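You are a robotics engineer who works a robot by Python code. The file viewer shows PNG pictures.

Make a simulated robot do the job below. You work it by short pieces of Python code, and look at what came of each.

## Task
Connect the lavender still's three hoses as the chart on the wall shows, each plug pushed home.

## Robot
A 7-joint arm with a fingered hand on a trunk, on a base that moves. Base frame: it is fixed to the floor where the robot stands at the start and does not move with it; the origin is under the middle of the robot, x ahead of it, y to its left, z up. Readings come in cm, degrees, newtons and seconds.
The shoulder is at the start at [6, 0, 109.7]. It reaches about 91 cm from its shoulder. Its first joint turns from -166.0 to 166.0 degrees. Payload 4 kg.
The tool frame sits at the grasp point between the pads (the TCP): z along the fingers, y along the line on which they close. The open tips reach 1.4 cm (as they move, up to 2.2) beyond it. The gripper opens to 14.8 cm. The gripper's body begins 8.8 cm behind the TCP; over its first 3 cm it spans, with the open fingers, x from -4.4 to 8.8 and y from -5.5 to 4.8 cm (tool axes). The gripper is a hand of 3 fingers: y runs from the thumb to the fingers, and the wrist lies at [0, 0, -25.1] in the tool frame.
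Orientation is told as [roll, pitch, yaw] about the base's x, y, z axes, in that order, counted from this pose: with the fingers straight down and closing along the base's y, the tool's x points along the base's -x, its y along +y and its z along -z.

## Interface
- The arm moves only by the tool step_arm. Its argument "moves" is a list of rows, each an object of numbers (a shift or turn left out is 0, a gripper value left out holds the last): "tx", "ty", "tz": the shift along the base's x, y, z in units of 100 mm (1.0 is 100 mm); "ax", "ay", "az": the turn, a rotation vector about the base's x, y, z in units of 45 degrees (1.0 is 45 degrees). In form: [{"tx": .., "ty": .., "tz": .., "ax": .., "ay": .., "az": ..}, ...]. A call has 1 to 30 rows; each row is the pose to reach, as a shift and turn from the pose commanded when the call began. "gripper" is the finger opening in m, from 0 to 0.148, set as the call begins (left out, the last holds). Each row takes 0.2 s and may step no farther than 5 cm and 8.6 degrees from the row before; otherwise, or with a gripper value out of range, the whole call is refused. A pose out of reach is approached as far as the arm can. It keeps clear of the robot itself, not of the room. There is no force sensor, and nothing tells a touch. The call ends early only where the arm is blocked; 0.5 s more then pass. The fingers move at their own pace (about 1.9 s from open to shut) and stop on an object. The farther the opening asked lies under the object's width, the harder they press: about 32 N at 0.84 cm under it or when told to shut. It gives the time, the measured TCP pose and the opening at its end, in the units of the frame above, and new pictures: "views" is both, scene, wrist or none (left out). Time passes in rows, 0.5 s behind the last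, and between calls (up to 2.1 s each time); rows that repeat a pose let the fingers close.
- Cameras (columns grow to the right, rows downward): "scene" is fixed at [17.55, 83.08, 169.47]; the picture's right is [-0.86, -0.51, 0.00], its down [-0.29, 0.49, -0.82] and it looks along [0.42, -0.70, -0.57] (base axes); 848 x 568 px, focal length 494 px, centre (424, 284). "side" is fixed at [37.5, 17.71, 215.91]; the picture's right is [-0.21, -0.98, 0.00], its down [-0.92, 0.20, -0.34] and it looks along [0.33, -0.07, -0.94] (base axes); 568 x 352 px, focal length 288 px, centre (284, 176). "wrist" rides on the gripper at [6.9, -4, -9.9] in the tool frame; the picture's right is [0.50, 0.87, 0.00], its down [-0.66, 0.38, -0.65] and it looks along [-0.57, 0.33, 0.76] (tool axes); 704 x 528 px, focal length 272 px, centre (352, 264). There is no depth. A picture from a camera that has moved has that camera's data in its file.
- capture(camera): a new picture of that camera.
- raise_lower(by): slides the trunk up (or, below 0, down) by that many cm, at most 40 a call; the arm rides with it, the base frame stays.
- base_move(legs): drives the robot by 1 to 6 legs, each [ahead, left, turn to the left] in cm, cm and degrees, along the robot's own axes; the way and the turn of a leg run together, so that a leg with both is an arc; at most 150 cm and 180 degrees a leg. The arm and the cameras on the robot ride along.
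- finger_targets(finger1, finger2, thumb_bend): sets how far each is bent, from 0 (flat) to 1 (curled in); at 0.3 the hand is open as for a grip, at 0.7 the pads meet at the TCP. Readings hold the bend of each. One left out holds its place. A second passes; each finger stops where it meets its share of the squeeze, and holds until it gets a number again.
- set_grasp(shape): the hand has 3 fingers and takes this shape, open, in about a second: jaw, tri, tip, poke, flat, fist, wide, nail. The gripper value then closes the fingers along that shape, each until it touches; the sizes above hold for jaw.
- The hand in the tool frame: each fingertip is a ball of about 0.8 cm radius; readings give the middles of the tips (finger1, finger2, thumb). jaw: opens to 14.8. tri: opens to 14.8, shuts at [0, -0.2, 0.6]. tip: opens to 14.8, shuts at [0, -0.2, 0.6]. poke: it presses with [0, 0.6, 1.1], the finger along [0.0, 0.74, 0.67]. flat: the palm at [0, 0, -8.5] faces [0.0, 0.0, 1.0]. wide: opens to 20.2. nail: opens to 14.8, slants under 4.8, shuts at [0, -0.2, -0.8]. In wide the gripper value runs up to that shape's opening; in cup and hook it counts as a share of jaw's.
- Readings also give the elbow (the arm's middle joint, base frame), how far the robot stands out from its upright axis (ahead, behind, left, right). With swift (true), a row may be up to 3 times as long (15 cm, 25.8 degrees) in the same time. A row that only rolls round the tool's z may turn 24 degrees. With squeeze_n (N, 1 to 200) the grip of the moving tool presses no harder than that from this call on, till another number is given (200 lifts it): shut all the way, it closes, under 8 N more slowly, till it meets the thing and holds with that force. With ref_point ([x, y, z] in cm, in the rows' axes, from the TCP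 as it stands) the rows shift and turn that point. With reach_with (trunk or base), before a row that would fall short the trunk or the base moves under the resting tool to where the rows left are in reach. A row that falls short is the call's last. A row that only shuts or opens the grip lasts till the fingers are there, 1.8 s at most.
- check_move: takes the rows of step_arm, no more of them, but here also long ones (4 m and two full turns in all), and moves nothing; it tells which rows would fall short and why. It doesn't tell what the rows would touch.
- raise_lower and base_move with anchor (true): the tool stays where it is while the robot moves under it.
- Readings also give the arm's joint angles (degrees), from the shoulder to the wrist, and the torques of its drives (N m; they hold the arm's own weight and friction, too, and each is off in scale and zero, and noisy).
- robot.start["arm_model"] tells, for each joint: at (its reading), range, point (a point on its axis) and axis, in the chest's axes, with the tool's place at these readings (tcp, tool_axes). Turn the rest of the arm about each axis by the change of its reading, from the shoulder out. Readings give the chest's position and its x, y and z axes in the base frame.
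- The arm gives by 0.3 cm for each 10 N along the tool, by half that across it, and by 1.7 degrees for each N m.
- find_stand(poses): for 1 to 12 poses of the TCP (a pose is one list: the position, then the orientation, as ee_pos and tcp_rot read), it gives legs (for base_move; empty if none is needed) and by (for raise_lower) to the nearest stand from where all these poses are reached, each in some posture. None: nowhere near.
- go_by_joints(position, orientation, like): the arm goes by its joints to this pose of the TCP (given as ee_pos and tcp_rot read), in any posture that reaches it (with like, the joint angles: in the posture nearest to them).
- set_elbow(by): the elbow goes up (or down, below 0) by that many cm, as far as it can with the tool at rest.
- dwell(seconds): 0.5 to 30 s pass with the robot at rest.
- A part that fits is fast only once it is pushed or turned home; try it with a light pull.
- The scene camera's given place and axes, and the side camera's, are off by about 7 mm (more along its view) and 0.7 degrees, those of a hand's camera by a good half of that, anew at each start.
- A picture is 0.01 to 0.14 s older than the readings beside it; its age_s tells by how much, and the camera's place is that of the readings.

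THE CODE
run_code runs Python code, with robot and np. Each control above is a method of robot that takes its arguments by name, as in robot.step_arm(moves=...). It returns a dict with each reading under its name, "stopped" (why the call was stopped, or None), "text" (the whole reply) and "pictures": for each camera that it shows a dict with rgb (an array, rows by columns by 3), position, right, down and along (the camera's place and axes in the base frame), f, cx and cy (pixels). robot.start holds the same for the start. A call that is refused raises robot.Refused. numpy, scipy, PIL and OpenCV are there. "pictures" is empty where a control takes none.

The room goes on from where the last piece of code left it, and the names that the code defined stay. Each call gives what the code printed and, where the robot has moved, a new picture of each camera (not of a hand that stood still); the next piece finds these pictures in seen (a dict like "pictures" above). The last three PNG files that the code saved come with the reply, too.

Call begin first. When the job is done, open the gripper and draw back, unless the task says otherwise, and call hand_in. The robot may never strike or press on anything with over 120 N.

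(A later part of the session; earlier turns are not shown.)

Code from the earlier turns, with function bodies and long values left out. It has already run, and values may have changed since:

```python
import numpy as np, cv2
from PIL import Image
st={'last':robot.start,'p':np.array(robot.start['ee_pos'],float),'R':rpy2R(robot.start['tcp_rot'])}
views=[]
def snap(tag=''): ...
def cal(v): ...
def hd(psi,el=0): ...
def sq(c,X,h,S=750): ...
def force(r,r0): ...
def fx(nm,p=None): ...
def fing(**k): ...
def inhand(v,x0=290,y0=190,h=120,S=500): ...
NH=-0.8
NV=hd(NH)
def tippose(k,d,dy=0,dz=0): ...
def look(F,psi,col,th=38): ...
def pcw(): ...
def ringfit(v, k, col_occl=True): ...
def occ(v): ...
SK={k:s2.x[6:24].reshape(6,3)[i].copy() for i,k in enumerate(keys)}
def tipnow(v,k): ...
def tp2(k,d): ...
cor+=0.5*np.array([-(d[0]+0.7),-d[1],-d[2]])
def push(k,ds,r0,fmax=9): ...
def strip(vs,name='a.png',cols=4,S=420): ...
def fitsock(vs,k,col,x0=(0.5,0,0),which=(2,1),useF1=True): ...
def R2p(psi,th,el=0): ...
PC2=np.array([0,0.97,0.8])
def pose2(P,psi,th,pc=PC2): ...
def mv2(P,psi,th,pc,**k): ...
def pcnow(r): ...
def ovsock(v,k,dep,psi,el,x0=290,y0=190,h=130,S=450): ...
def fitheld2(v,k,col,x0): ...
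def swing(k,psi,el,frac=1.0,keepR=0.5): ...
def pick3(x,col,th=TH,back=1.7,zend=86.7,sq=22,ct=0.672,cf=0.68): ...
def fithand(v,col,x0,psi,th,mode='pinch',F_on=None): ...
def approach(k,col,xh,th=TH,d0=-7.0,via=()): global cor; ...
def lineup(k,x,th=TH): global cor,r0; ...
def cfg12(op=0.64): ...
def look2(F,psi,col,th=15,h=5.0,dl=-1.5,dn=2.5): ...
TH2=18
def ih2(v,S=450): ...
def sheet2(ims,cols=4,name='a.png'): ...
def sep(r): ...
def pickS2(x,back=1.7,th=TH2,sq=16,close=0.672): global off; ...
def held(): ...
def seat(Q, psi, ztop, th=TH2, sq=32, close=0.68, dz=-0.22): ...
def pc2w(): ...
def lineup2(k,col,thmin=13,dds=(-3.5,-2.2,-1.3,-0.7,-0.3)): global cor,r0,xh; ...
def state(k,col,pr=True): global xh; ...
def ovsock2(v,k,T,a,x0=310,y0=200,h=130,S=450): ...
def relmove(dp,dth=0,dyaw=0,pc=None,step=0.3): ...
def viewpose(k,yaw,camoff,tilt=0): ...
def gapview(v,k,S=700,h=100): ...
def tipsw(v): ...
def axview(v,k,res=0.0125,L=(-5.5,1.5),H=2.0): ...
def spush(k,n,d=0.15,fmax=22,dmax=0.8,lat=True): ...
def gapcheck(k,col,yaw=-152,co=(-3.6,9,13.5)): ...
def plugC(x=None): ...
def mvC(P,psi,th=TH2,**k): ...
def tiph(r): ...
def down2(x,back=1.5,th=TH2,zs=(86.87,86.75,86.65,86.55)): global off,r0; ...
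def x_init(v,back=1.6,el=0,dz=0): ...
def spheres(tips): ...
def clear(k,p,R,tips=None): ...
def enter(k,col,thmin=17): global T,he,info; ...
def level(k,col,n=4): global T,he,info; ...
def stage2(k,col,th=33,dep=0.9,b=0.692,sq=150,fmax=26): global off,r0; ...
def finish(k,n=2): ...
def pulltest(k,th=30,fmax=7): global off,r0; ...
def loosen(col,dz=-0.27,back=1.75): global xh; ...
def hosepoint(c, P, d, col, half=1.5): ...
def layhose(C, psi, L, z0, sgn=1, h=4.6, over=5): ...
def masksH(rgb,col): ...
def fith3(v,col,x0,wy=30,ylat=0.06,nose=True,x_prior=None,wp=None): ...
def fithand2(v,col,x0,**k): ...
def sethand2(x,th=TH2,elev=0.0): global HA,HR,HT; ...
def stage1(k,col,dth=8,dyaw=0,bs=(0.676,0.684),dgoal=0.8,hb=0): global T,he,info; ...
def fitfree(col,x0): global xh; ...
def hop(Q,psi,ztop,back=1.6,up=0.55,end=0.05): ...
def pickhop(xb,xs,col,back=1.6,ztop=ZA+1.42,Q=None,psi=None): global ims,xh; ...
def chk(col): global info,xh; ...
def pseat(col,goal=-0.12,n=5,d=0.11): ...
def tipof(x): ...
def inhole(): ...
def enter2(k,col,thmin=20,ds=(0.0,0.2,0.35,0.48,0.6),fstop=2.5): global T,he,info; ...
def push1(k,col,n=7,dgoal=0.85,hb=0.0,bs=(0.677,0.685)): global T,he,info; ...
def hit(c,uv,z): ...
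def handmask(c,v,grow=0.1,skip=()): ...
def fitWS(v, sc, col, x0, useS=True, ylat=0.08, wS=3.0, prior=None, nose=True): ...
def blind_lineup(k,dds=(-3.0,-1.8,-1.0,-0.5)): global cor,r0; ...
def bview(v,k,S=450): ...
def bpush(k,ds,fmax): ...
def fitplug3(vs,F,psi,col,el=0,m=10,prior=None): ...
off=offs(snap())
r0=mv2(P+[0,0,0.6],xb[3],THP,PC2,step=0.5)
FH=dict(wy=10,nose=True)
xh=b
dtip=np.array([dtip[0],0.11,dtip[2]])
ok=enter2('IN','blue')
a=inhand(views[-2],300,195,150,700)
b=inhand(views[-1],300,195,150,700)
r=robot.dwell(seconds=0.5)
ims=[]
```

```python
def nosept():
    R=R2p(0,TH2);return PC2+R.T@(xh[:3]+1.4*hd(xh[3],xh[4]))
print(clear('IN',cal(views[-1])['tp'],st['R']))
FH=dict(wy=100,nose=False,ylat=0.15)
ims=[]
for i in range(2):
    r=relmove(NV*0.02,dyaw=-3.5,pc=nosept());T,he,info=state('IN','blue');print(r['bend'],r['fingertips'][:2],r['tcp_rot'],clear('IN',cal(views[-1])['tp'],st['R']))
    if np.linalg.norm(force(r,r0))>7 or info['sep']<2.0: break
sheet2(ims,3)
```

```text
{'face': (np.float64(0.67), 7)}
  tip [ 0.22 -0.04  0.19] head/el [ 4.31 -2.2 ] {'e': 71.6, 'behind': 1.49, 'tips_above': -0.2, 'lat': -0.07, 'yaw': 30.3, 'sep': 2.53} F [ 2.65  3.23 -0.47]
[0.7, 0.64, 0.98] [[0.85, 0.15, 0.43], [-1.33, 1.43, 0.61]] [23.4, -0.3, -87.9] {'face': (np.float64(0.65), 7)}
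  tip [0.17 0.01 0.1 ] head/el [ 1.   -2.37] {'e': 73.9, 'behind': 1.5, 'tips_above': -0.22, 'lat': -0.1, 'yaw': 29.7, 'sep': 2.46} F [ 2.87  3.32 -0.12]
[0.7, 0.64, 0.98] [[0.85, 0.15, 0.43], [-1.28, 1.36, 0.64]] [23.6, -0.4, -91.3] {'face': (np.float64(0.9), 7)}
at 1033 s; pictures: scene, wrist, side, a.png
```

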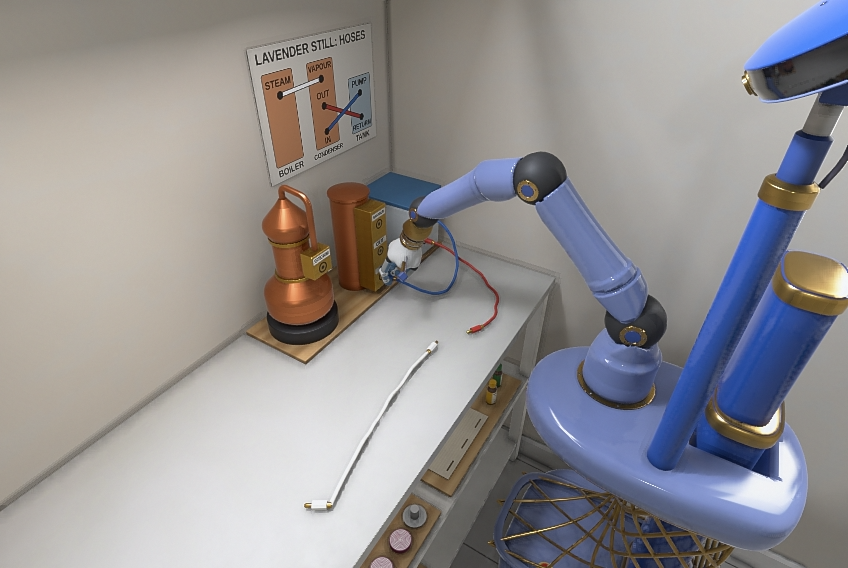

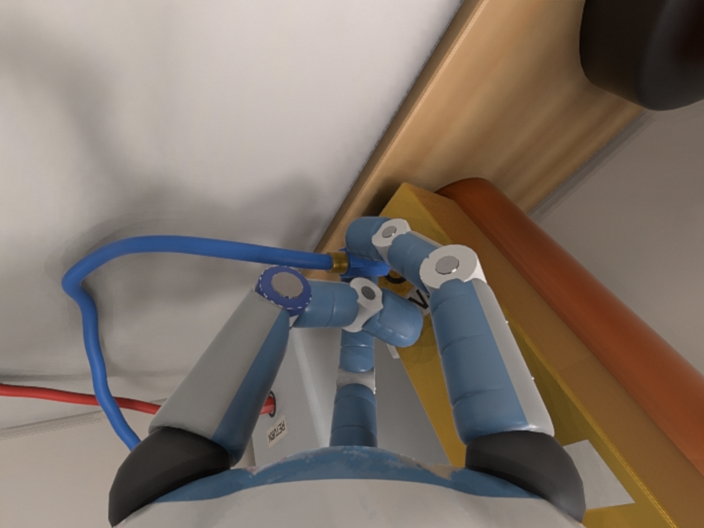

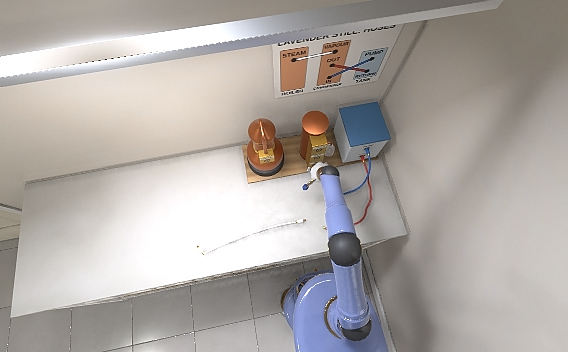

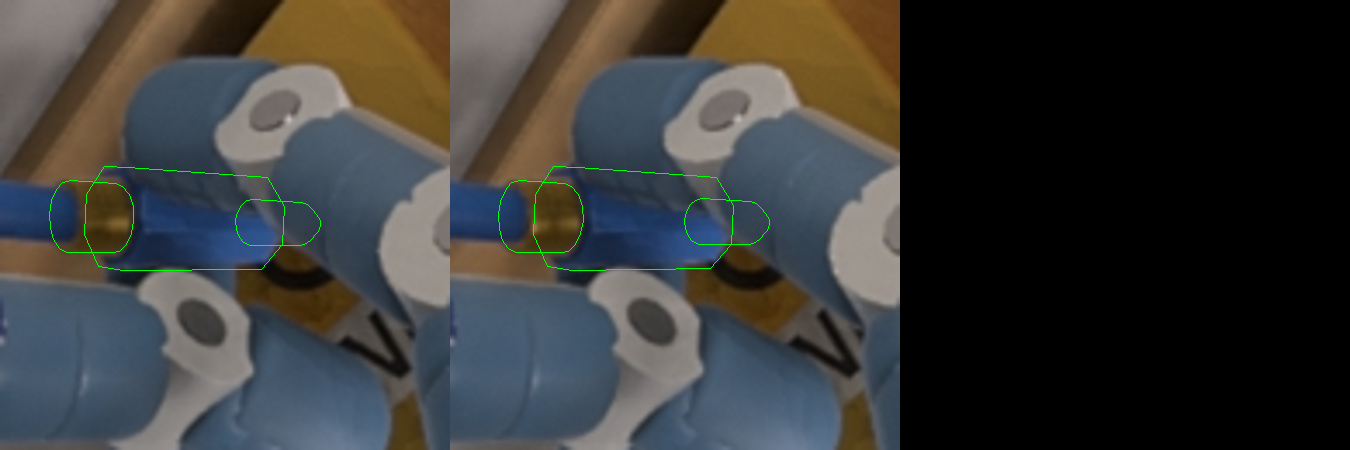

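```python
ims=[]
for i in range(2):
    r=relmove([0.0,-0.1,-0.02],pc=nosept());T,he,info=state('IN','blue');print(r['bend'],r['fingertips'][:2],cal(views[-1])['tp']-st['p']-off)
    F=force(r,r0)
    if F[1]<0.8: break
sheet2(ims,3)
```

```text
tip [ 0.12 -0.01  0.17] head/el [ 0.54 -2.27] {'e': 72.9, 'behind': 1.4, 'tips_above': -0.31, 'lat': -0.07, 'yaw': 31.6, 'sep': 2.49} F [ 2.82  2.52 -0.35]
[0.7, 0.64, 0.97] [[0.85, 0.15, 0.43], [-1.27, 1.42, 0.74]] [-0.07 -0.14  0.03]
  tip [ 0.23 -0.11  0.26] head/el [ 2.05 -2.99] {'e': 75.5, 'behind': 1.44, 'tips_above': -0.24, 'lat': -0.06, 'yaw': 30.1, 'sep': 2.49} F [ 2.59  2.65 -0.44]
[0.7, 0.64, 0.97] [[0.85, 0.15, 0.43], [-1.29, 1.41, 0.57]] [ 0.05 -0.22  0.16]
at 1035 s; pictures: scene, wrist, side, a.png
```

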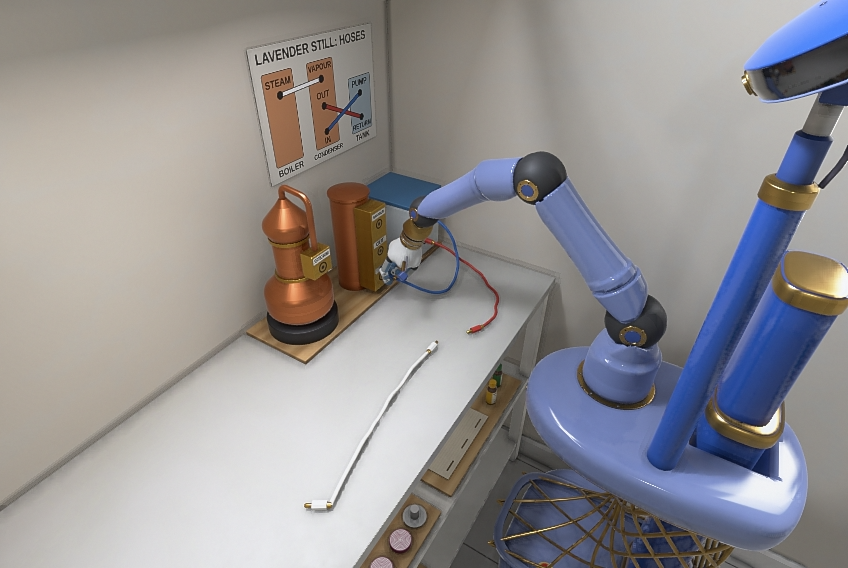

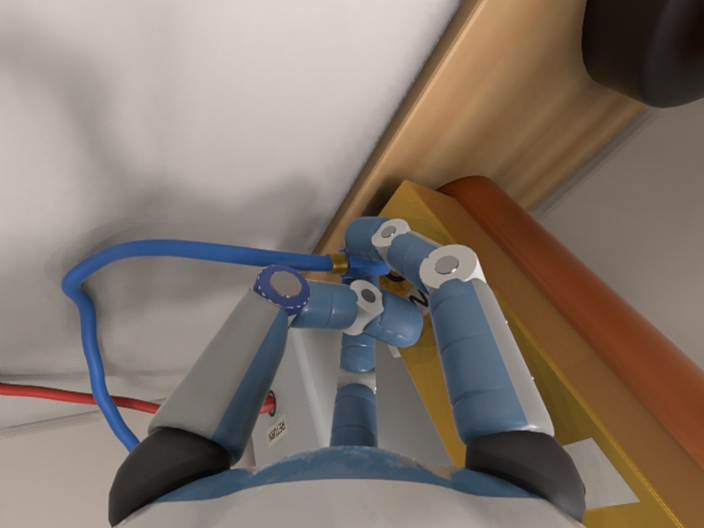

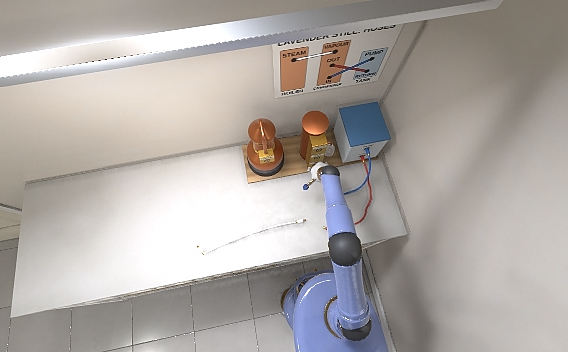

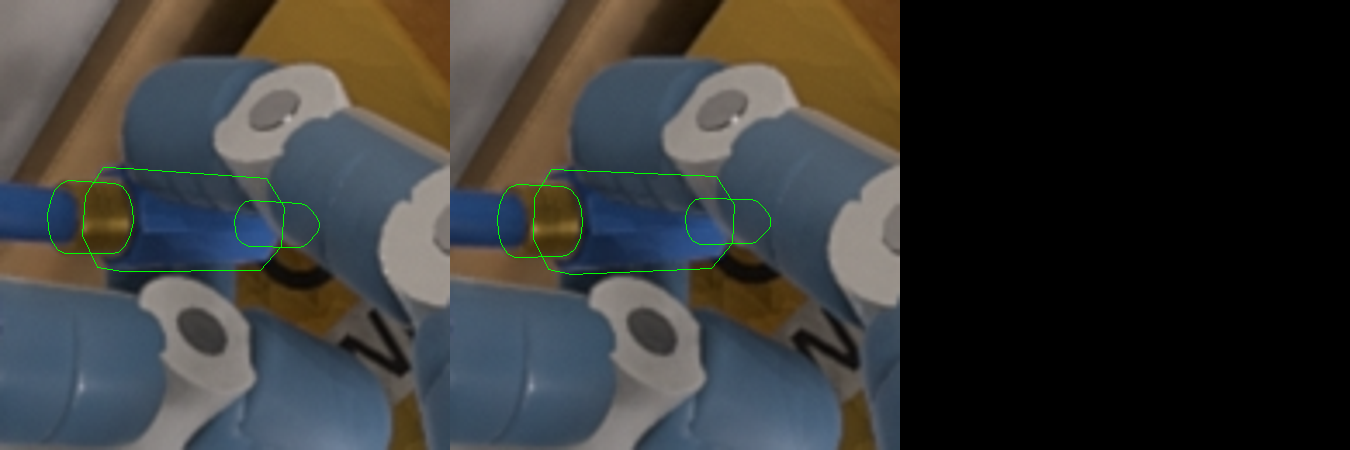

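```python
ims=[]
r=relmove([0.0,0.07,-0.03],pc=nosept())
x00=xh.copy()
for i in range(4):
    r=relmove(NV*0.14,pc=nosept());T,he,info=state('IN','blue');print(xh,r['bend'],r['fingertips'][:2],cal(views[-1])['tp']-st['p']-off)
    F=force(r,r0)
    if np.linalg.norm(F)>11 or xh[0]<x00[0]-0.25 or abs(xh[3]-x00[3])>6 or abs(xh[4]-x00[4])>6: break
sheet2(ims,3)
```

```text
tip [ 0.26 -0.03  0.17] head/el [ 2.29 -2.89] {'e': 81.6, 'behind': 1.45, 'tips_above': -0.21, 'lat': -0.08, 'yaw': 30.1, 'sep': 2.49} F [ 5.2   3.23 -1.65]
[ 1.2  -0.21  0.22  3.67 -8.46] [0.7, 0.64, 0.98] [[0.85, 0.15, 0.43], [-1.29, 1.41, 0.57]] [-0.08 -0.2   0.14]
  tip [ 0.37 -0.06  0.2 ] head/el [ 4.48 -1.62] {'e': 77.5, 'behind': 1.53, 'tips_above': -0.22, 'lat': -0.06, 'yaw': 28.3, 'sep': 2.38} F [ 5.83  3.2  -1.36]
[ 1.2  -0.17  0.2   5.92 -7.15] [0.7, 0.65, 0.99] [[0.77, 0.13, 0.49], [-1.31, 1.28, 0.58]] [-0.12 -0.31  0.16]
  tip [0.43 0.03 0.15] head/el [ 4.05 -1.49] {'e': 81.9, 'behind': 1.46, 'tips_above': -0.24, 'lat': -0.1, 'yaw': 27.9, 'sep': 2.29} F [ 5.96  3.65 -0.56]
[ 1.12 -0.2   0.18  5.45 -7.03] [0.71, 0.65, 0.99] [[0.77, 0.13, 0.49], [-1.25, 1.2, 0.66]] [-0.12 -0.18  0.13]
  tip [ 0.32 -0.03  0.24] head/el [ 1.77 -1.92] {'e': 82.1, 'behind': 1.38, 'tips_above': -0.36, 'lat': -0.08, 'yaw': 30.7, 'sep': 2.47} F [6.54 3.86 0.07]
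[ 0.96 -0.2   0.28  3.2  -7.49] [0.71, 0.65, 0.97] [[0.87, -0.06, 0.46], [-1.25, 1.2, 0.66]] [-0.19 -0.19  0.15]
at 1038 s; pictures: scene, wrist, side, a.png
```

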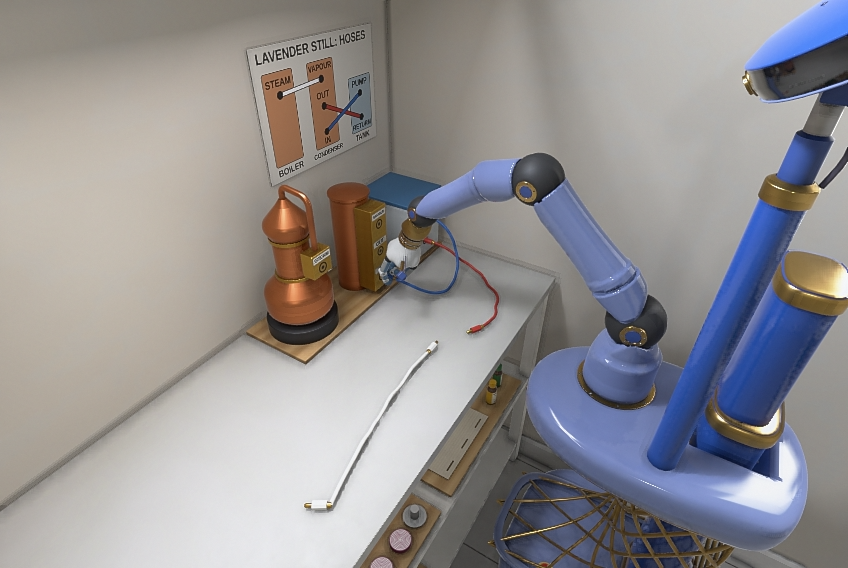

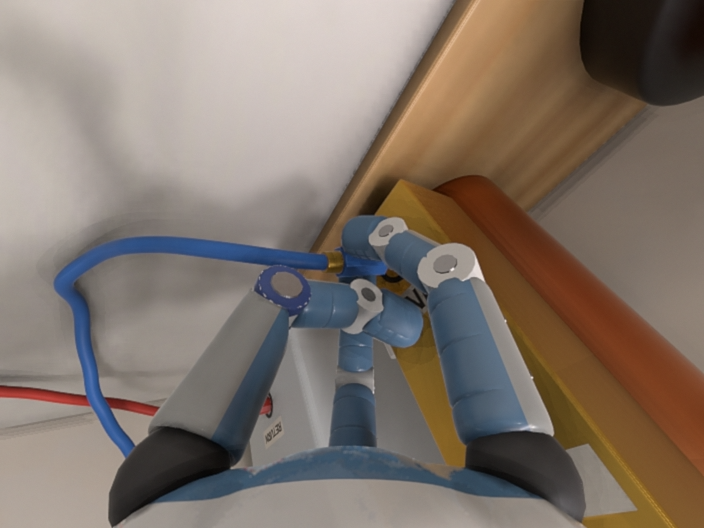

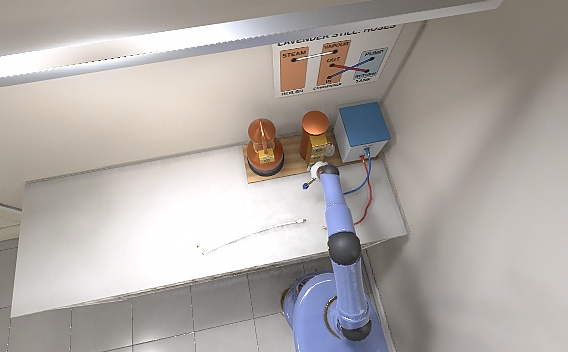

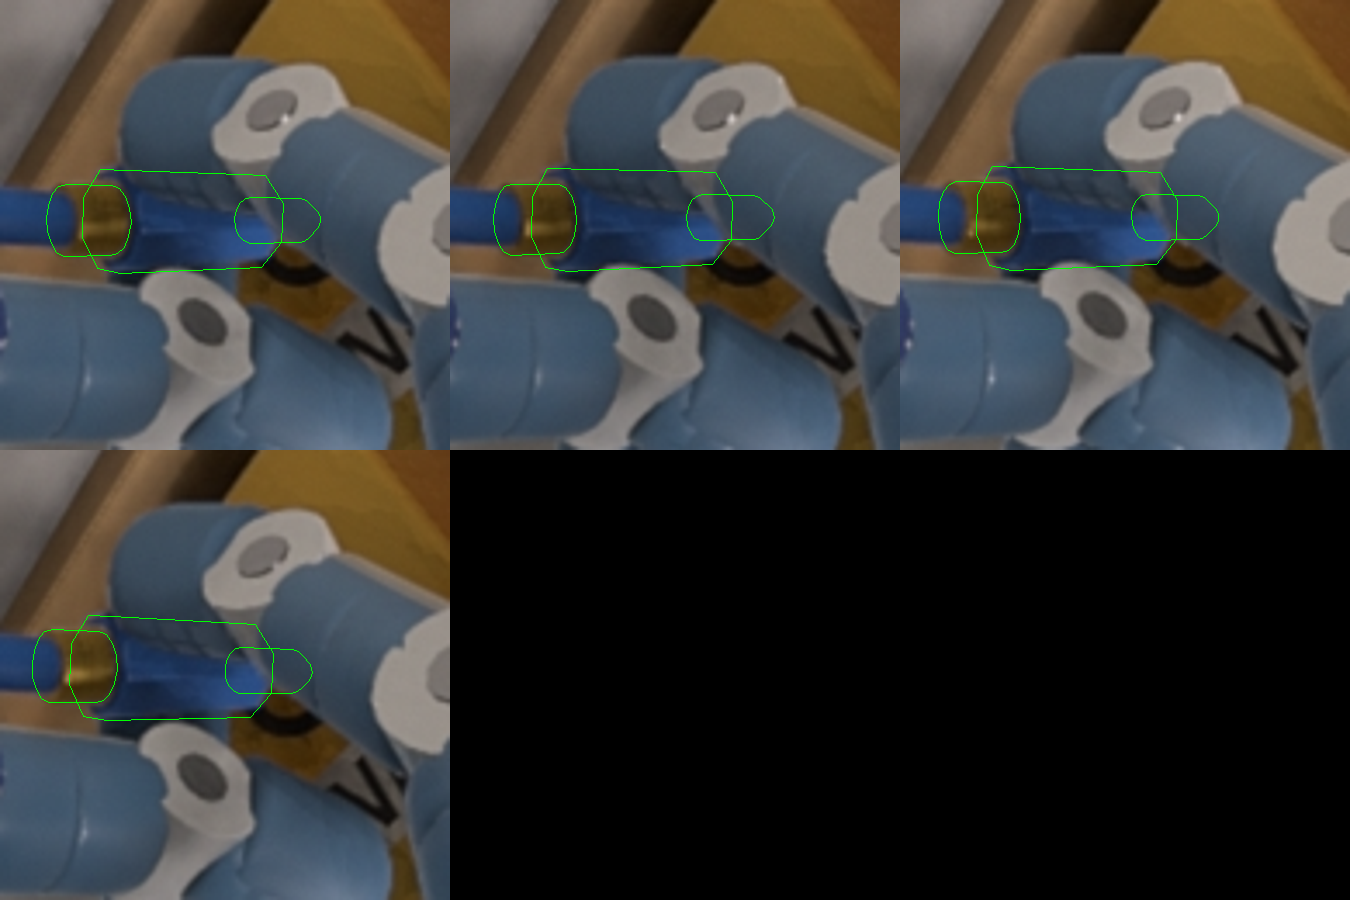

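```python
def clr(k):
    S=spheres(st['last']['fingertips']);W=cal(views[-1])['tp']+S[:,:3]@st['R'].T;d=(SK[k]-W)@NV-S[:,3];i=np.argsort(d)[:4]
    return [(int(j),round(float(d[j]),2),round(float(W[j,1]-SK[k][1]),1)) for j in i]
print(clr('IN'))
ims=[]
for i in range(3):
    r=relmove(NV*0.0,dyaw=-3);T,he,info=state('IN','blue');print(xh,r['bend'],r['fingertips'][:2],cal(views[-1])['tp']-st['p']-off,clr('IN'))
    F=force(r,r0)
    if np.linalg.norm(F)>11 or F[1]<1.0 or he[0]<-5: break
sheet2(ims,3)
```

```text
[(7, 0.6, -2.4), (6, 0.81, -1.2), (10, 0.96, -2.9), (12, 1.01, 0.2)]
  tip [ 0.39 -0.01  0.17] head/el [ 2.67 -2.14] {'e': 86.6, 'behind': 1.45, 'tips_above': -0.27, 'lat': -0.07, 'yaw': 31.7, 'sep': 2.25} F [ 7.21  2.75 -1.31]
[ 1.06 -0.19  0.14  7.12 -7.65] [0.71, 0.65, 1.0] [[0.65, 0.0, 0.55], [-1.25, 1.2, 0.66]] [-0.23 -0.12  0.21] [(7, 0.77, -2.4), (6, 0.91, -1.1), (12, 1.04, 0.2), (10, 1.14, -2.8)]
  tip [0.53 0.03 0.19] head/el [ 5.44 -0.48] {'e': 93.3, 'behind': 1.51, 'tips_above': -0.18, 'lat': -0.08, 'yaw': 33.7, 'sep': 2.31} F [ 6.62  2.35 -1.39]
[ 1.08  0.02  0.22 13.16 -5.74] [0.71, 0.65, 1.0] [[0.72, 0.0, 0.35], [-1.2, 1.26, 0.62]] [-0.12 -0.28  0.12] [(7, 0.72, -2.5), (6, 0.8, -1.3), (12, 0.97, 0.1), (10, 1.13, -2.9)]
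  tip [ 0.48 -0.01  0.19] head/el [ 3.58 -1.45] {'e': 97.9, 'behind': 1.47, 'tips_above': -0.21, 'lat': -0.09, 'yaw': 33.7, 'sep': 2.31} F [ 6.9   2.21 -1.03]
[ 1.05  0.03  0.23 14.13 -6.58] [0.71, 0.65, 0.99] [[0.72, 0.0, 0.35], [-1.2, 1.26, 0.62]] [-0.15 -0.23  0.13] [(7, 0.88, -2.5), (6, 0.89, -1.3), (12, 1.02, 0.1), (1, 1.21, 2.2)]
at 1040 s; pictures: scene, wrist, side, a.png
```

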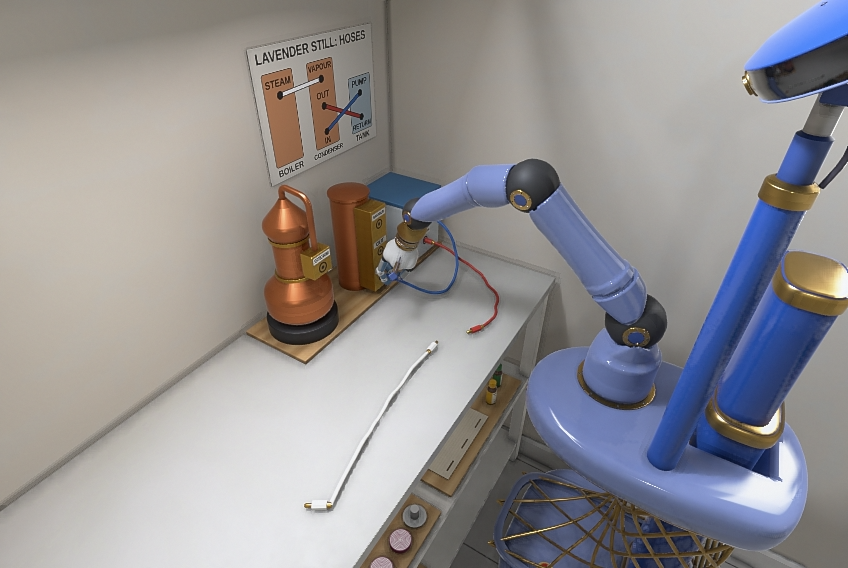

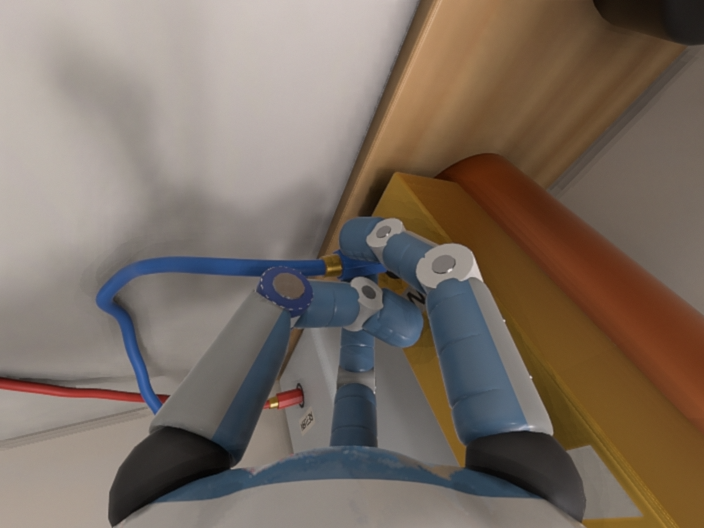

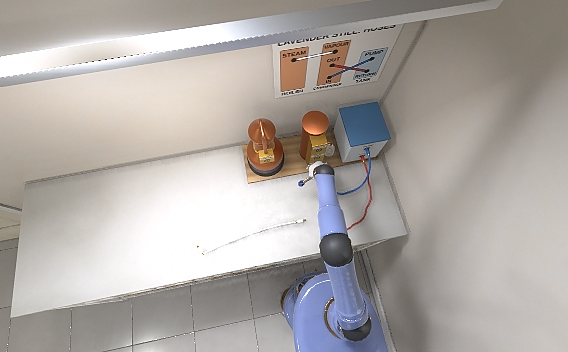

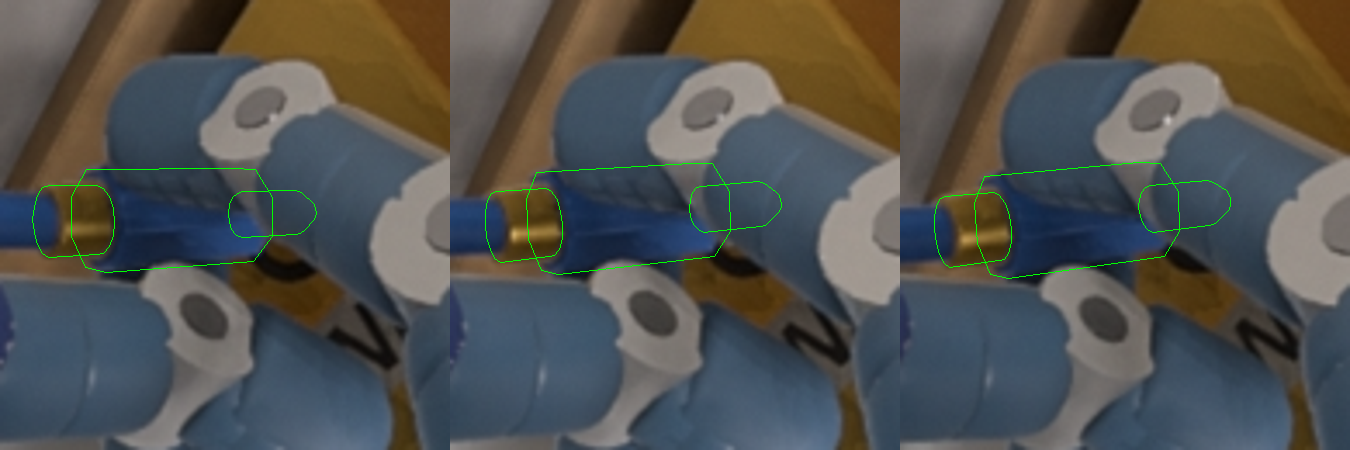

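```python
ims=[]
for i in range(4):
    dy=np.clip(np.radians(he[0]-NH)*2.5*0.4,-0.06,0.06)
    r=relmove(NV*0.14+[0,dy,0]);T,he,info=state('IN','blue');print(xh,r['bend'],r['fingertips'][:2],clr('IN'))
    F=force(r,r0)
    if np.linalg.norm(F)>12 or info['behind']<1.15 or abs(he[0])>9 or abs(he[1])>8 or T[0]>0.9 or clr('IN')[0][1]<0.25: break
sheet2(ims,3)
```

```text
tip [0.62 0.15 0.27] head/el [7.24 0.53] {'e': 96.0, 'behind': 1.5, 'tips_above': -0.19, 'lat': -0.1, 'yaw': 35.9, 'sep': 2.25} F [ 6.96  3.4  -0.09]
[ 1.03  0.07  0.21 17.8  -4.57] [0.72, 0.65, 1.0] [[0.61, -0.06, 0.45], [-1.2, 1.26, 0.62]] [(7, 0.72, -2.4), (6, 0.73, -1.2), (12, 0.86, 0.2), (2, 1.1, 3.5)]
  tip [0.67 0.12 0.27] head/el [5.98 0.65] {'e': 88.5, 'behind': 1.48, 'tips_above': -0.23, 'lat': -0.06, 'yaw': 37.9, 'sep': 2.44} F [7.47 3.38 0.26]
[ 0.96  0.    0.26 16.51 -4.44] [0.72, 0.65, 0.98] [[0.6, -0.21, 0.43], [-1.31, 1.3, 0.6]] [(7, 0.57, -2.5), (6, 0.58, -1.3), (12, 0.73, 0.2), (10, 1.01, -2.9)]
  tip [0.79 0.01 0.14] head/el [ 2.63 -1.84] {'e': 97.6, 'behind': 1.5, 'tips_above': -0.1, 'lat': -0.09, 'yaw': 38.0, 'sep': 2.35} F [ 7.18  3.49 -0.71]
[ 1.01 -0.14  0.12 13.27 -7.08] [0.72, 0.65, 1.0] [[0.54, -0.13, 0.32], [-1.31, 1.3, 0.6]] [(7, 0.5, -2.4), (6, 0.51, -1.2), (12, 0.66, 0.3), (2, 0.93, 3.6)]
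  tip [ 0.82 -0.    0.17] head/el [ 3.2 -0.1] {'e': 94.9, 'behind': 1.45, 'tips_above': -0.14, 'lat': -0.08, 'yaw': 37.7, 'sep': 2.4} F [ 8.7   3.19 -0.67]
[ 0.96 -0.1   0.18 13.81 -5.32] [0.72, 0.65, 1.0] [[0.58, -0.16, 0.37], [-1.31, 1.3, 0.6]] [(7, 0.42, -2.5), (6, 0.43, -1.2), (12, 0.56, 0.2), (10, 0.85, -2.8)]
at 1042 s; pictures: scene, wrist, side, a.png
```

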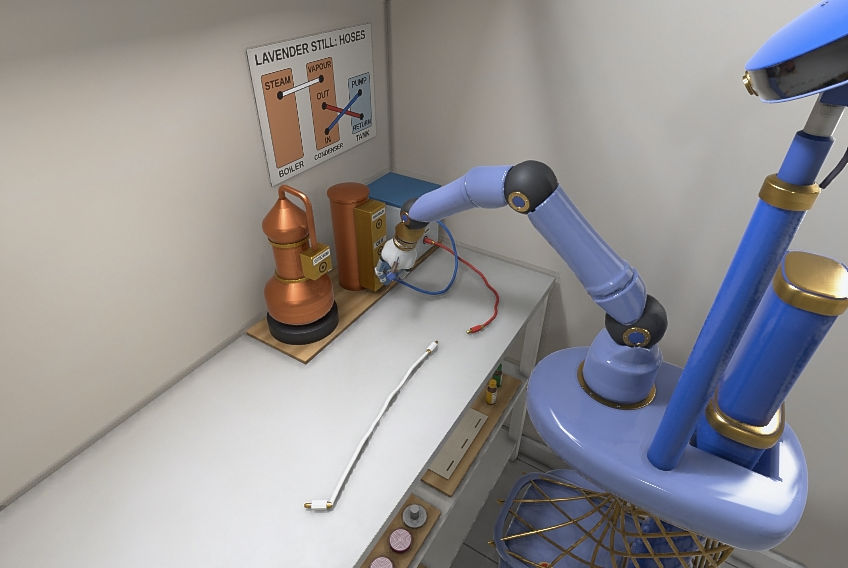

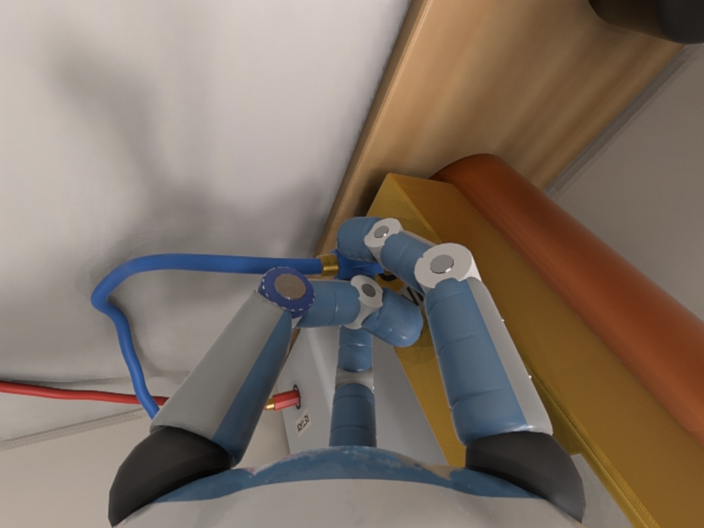

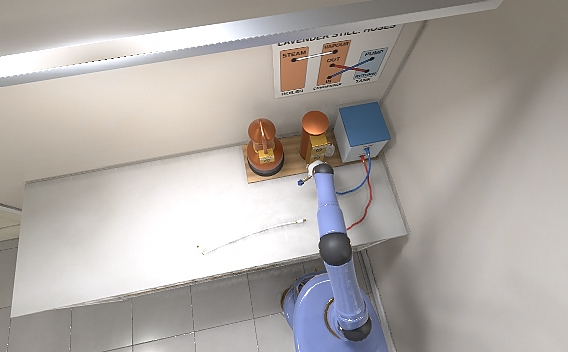

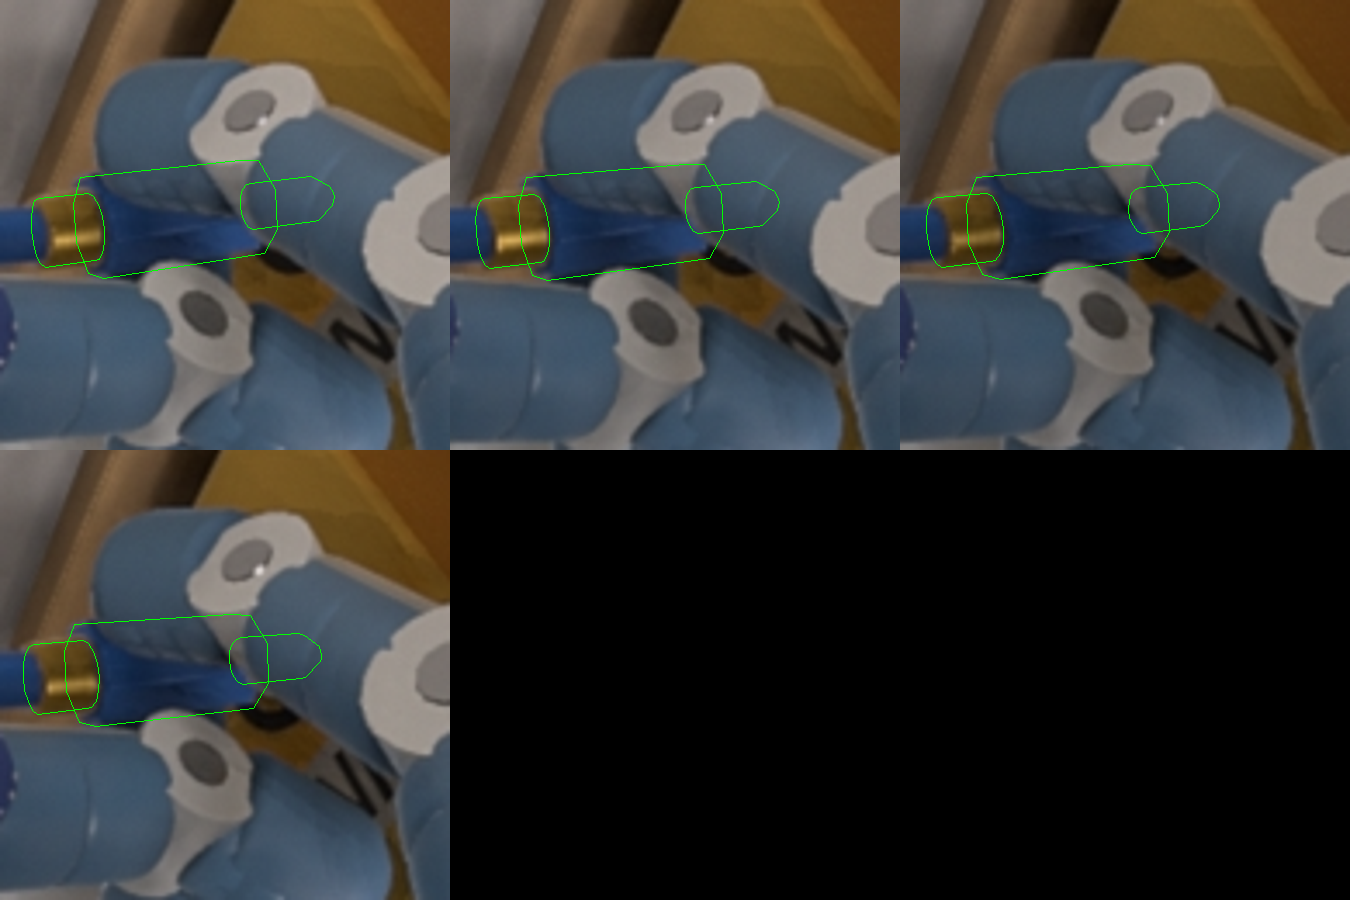

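```python
ims=[]
for i in range(3):
    dy=np.clip(np.radians(he[0]-NH)*2.5*0.3,-0.04,0.04)
    r=relmove(NV*0.12+[0,dy,0]);T,he,info=state('IN','blue');print(xh,r['bend'],r['fingertips'][:2],clr('IN'))
    F=force(r,r0)
    if np.linalg.norm(F)>12.5 or info['behind']<1.15 or abs(he[0])>9 or abs(he[1])>8 or T[0]>1.0 or clr('IN')[0][1]<0.15: break
sheet2(ims,3)
```

```text
tip [0.73 0.   0.06] head/el [ 1.74 -0.27] {'e': 91.3, 'behind': 1.41, 'tips_above': -0.18, 'lat': -0.08, 'yaw': 37.0, 'sep': 2.33} F [ 9.93  3.54 -0.72]
[ 0.83 -0.12  0.23 12.4  -5.4 ] [0.72, 0.65, 0.99] [[0.59, -0.21, 0.33], [-1.26, 1.18, 0.57]] [(7, 0.47, -2.4), (6, 0.49, -1.1), (12, 0.51, 0.3), (2, 0.84, 3.6)]
  tip [0.83 0.08 0.1 ] head/el [ 0.75 -0.9 ] {'e': 101.9, 'behind': 1.38, 'tips_above': -0.15, 'lat': -0.1, 'yaw': 37.0, 'sep': 2.33} F [10.87  3.67 -0.87]
[ 0.82 -0.16  0.19 11.5  -6.04] [0.72, 0.65, 1.0] [[0.59, -0.21, 0.33], [-1.26, 1.18, 0.57]] [(12, 0.32, 0.4), (7, 0.35, -2.2), (6, 0.37, -1.0), (2, 0.72, 3.8)]
  tip [ 0.87 -0.07  0.11] head/el [-2.63 -1.9 ] {'e': 88.6, 'behind': 1.32, 'tips_above': -0.26, 'lat': -0.06, 'yaw': 32.9, 'sep': 2.3} F [12.19  3.26 -1.44]
[ 0.7  -0.26  0.22  8.07 -7.11] [0.72, 0.65, 0.99] [[0.59, -0.21, 0.33], [-1.34, 1.0, 0.64]] [(12, 0.25, 0.4), (7, 0.33, -2.3), (6, 0.37, -1.0), (2, 0.54, 3.8)]
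at 1044 s; pictures: scene, wrist, side, a.png
```

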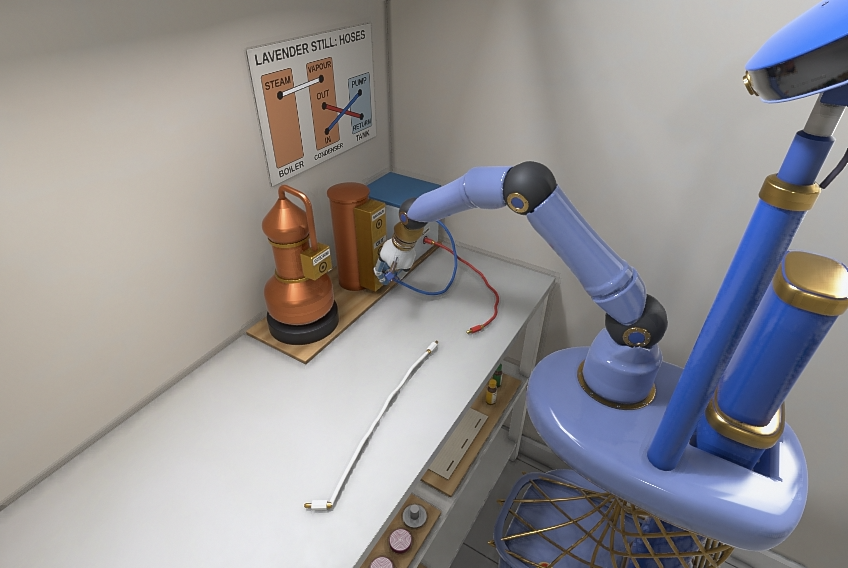

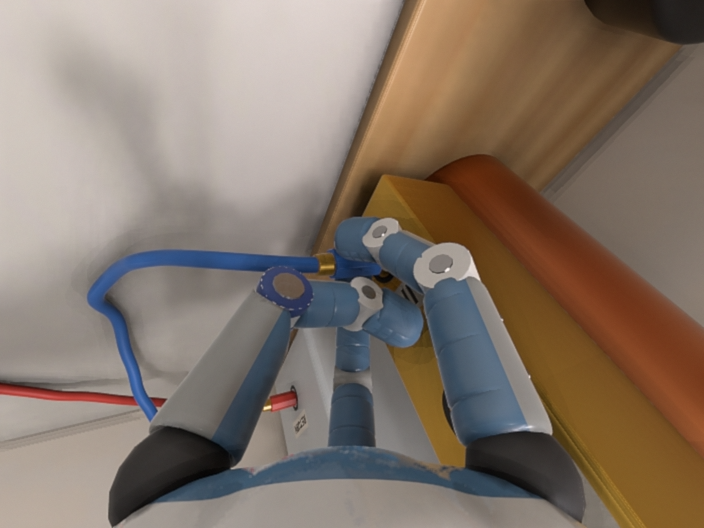

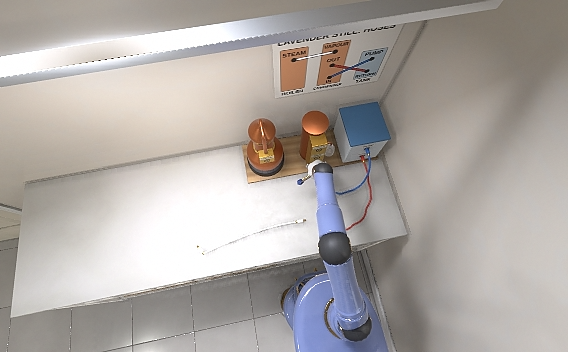

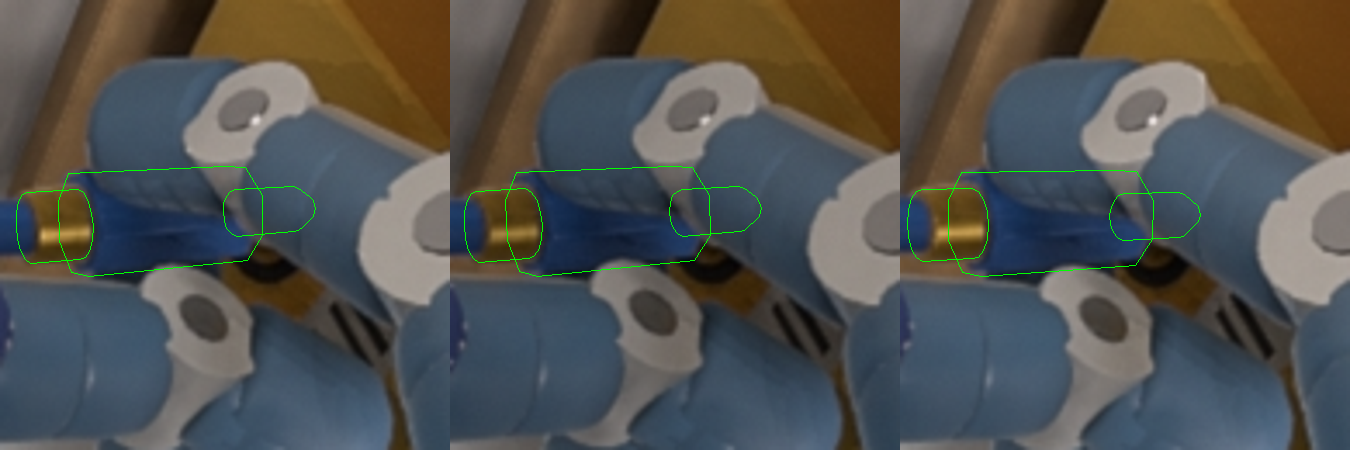

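```python
ims=[]
for i in range(4):
    r=relmove(-NV*0.16);T,he,info=state('IN','blue');F=force(r,r0)
    if F@NV<3.0: break
r=fing(finger1=0.65,finger2=0.65);print(r['bend'],r['fingertips'][:2],force(r,r0));v=snap();print(clr('IN'));ims.append(inhand(v,310,205,120,450))
r=relmove(-NV*0.6);r=fing(finger1=0.633,finger2=0.633,thumb_bend=0.96);v=snap();print(r['bend'],r['fingertips'][:2],force(r,r0),clr('IN'));ims.append(inhand(v,310,205,120,450))
sheet2(ims,3)
```

```text
tip [ 0.9  -0.1   0.07] head/el [-2.98 -2.41] {'e': 101.2, 'behind': 1.39, 'tips_above': -0.22, 'lat': -0.09, 'yaw': 32.9, 'sep': 2.3} F [ 9.64  3.   -0.91]
  tip [ 0.87 -0.09  0.05] head/el [-3.36 -2.09] {'e': 100.5, 'behind': 1.41, 'tips_above': -0.22, 'lat': -0.1, 'yaw': 30.6, 'sep': 2.36} F [ 6.43  4.22 -0.53]
  tip [ 0.8  -0.02  0.14] head/el [-3.34 -2.09] {'e': 104.5, 'behind': 1.31, 'tips_above': -0.31, 'lat': -0.08, 'yaw': 32.4, 'sep': 2.42} F [5.1  3.24 0.12]
  tip [0.84 0.04 0.19] head/el [-3.26 -1.37] {'e': 88.4, 'behind': 1.34, 'tips_above': -0.28, 'lat': -0.07, 'yaw': 32.2, 'sep': 2.27} F [1.76 4.05 1.73]
[0.65, 0.63, 0.97] [[1.73, 0.57, 0.43], [-1.43, 1.18, 0.95]] [5.93 5.73 1.1 ]
[(1, 0.19, 3.3), (4, 0.38, 3.8), (2, 0.57, 4.2), (7, 0.63, -2.4)]
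[0.63, 0.61, 0.96] [[1.82, 1.15, 0.47], [-1.94, 1.84, 0.44]] [ 0.04 -0.93  0.19] [(1, 0.14, 3.8), (4, 0.45, 4.2), (0, 0.59, 2.6), (6, 0.61, -1.4)]
at 1050 s; pictures: scene, wrist, side, a.png
```

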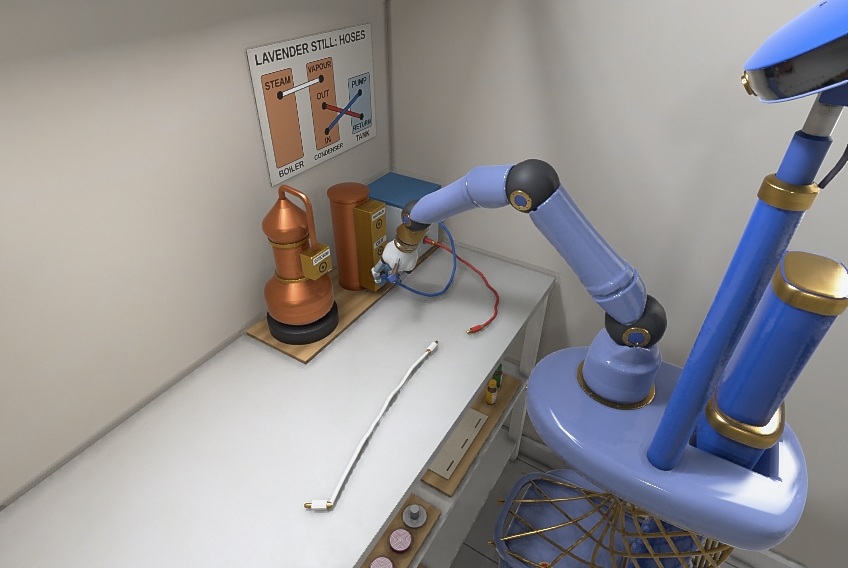

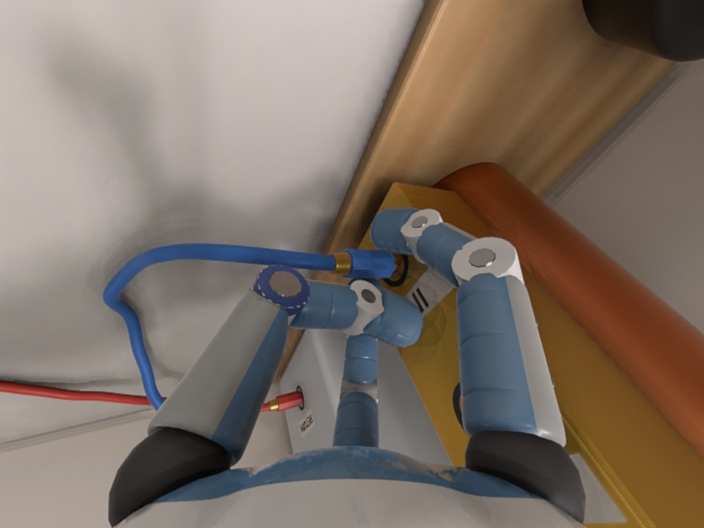

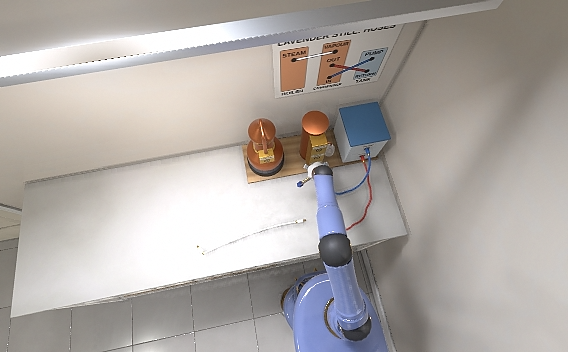

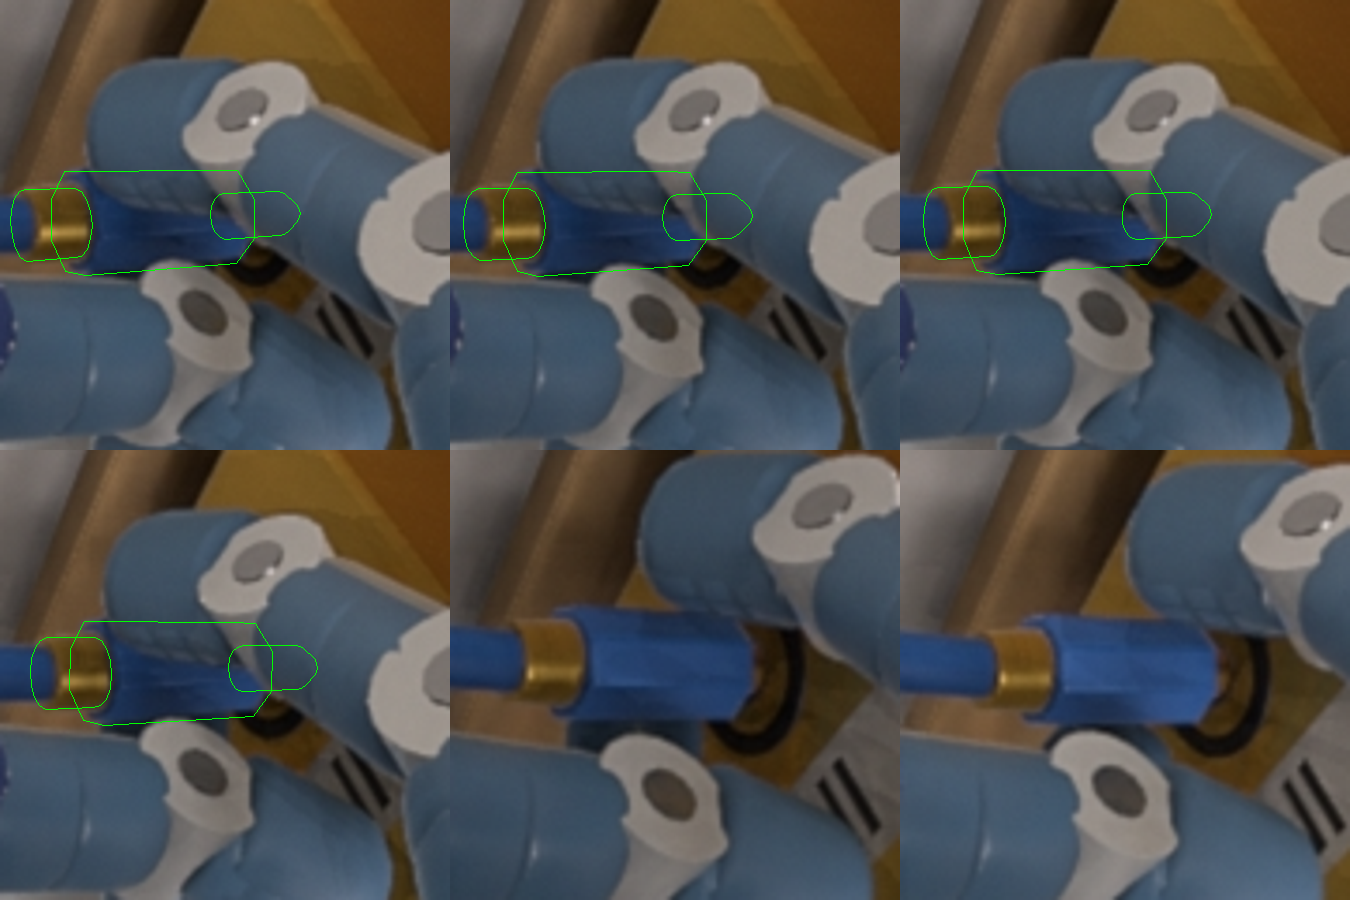

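```python
print(tipsw(views[-1])-SK['IN'])
r=relmove(-NV*0.8);print(r['bend'],r['fingertips'][:2],force(r,r0))
P=SK['IN']-NV*3.9+[0,0,-0.05]
r=mv2(P,NH,30,PC2,step=0.5,astep=3);v=snap();print(r['bend'],r['fingertips'][:2],force(r,r0),tipsw(v)-SK['IN'])
r=fing(finger1=0.633,finger2=0.633,thumb_bend=0.96);print(r['bend'],r['fingertips'])
v=snap();Image.fromarray(inhand(v,290,180,170,700)).save('a.png')
```

```text
[[-1.68  2.54  0.15]
 [-1.73 -1.27  0.47]]
[0.63, 0.63, 0.97] [[1.82, 1.15, 0.47], [-1.76, 0.88, 0.52]] [ 1.44  0.73 -1.52]
[0.63, 0.63, 0.97] [[1.82, 1.15, 0.47], [-1.76, 0.88, 0.52]] [ 3.98 -0.6  -4.13] [[-3.86  1.9   0.38]
 [-4.13 -1.67  0.21]]
[0.63, 0.63, 0.97] [[1.82, 1.15, 0.47], [-1.76, 0.88, 0.52], [0.05, 2.56, -3.05]]
at 1054 s; pictures: scene, wrist, side, a.png
```

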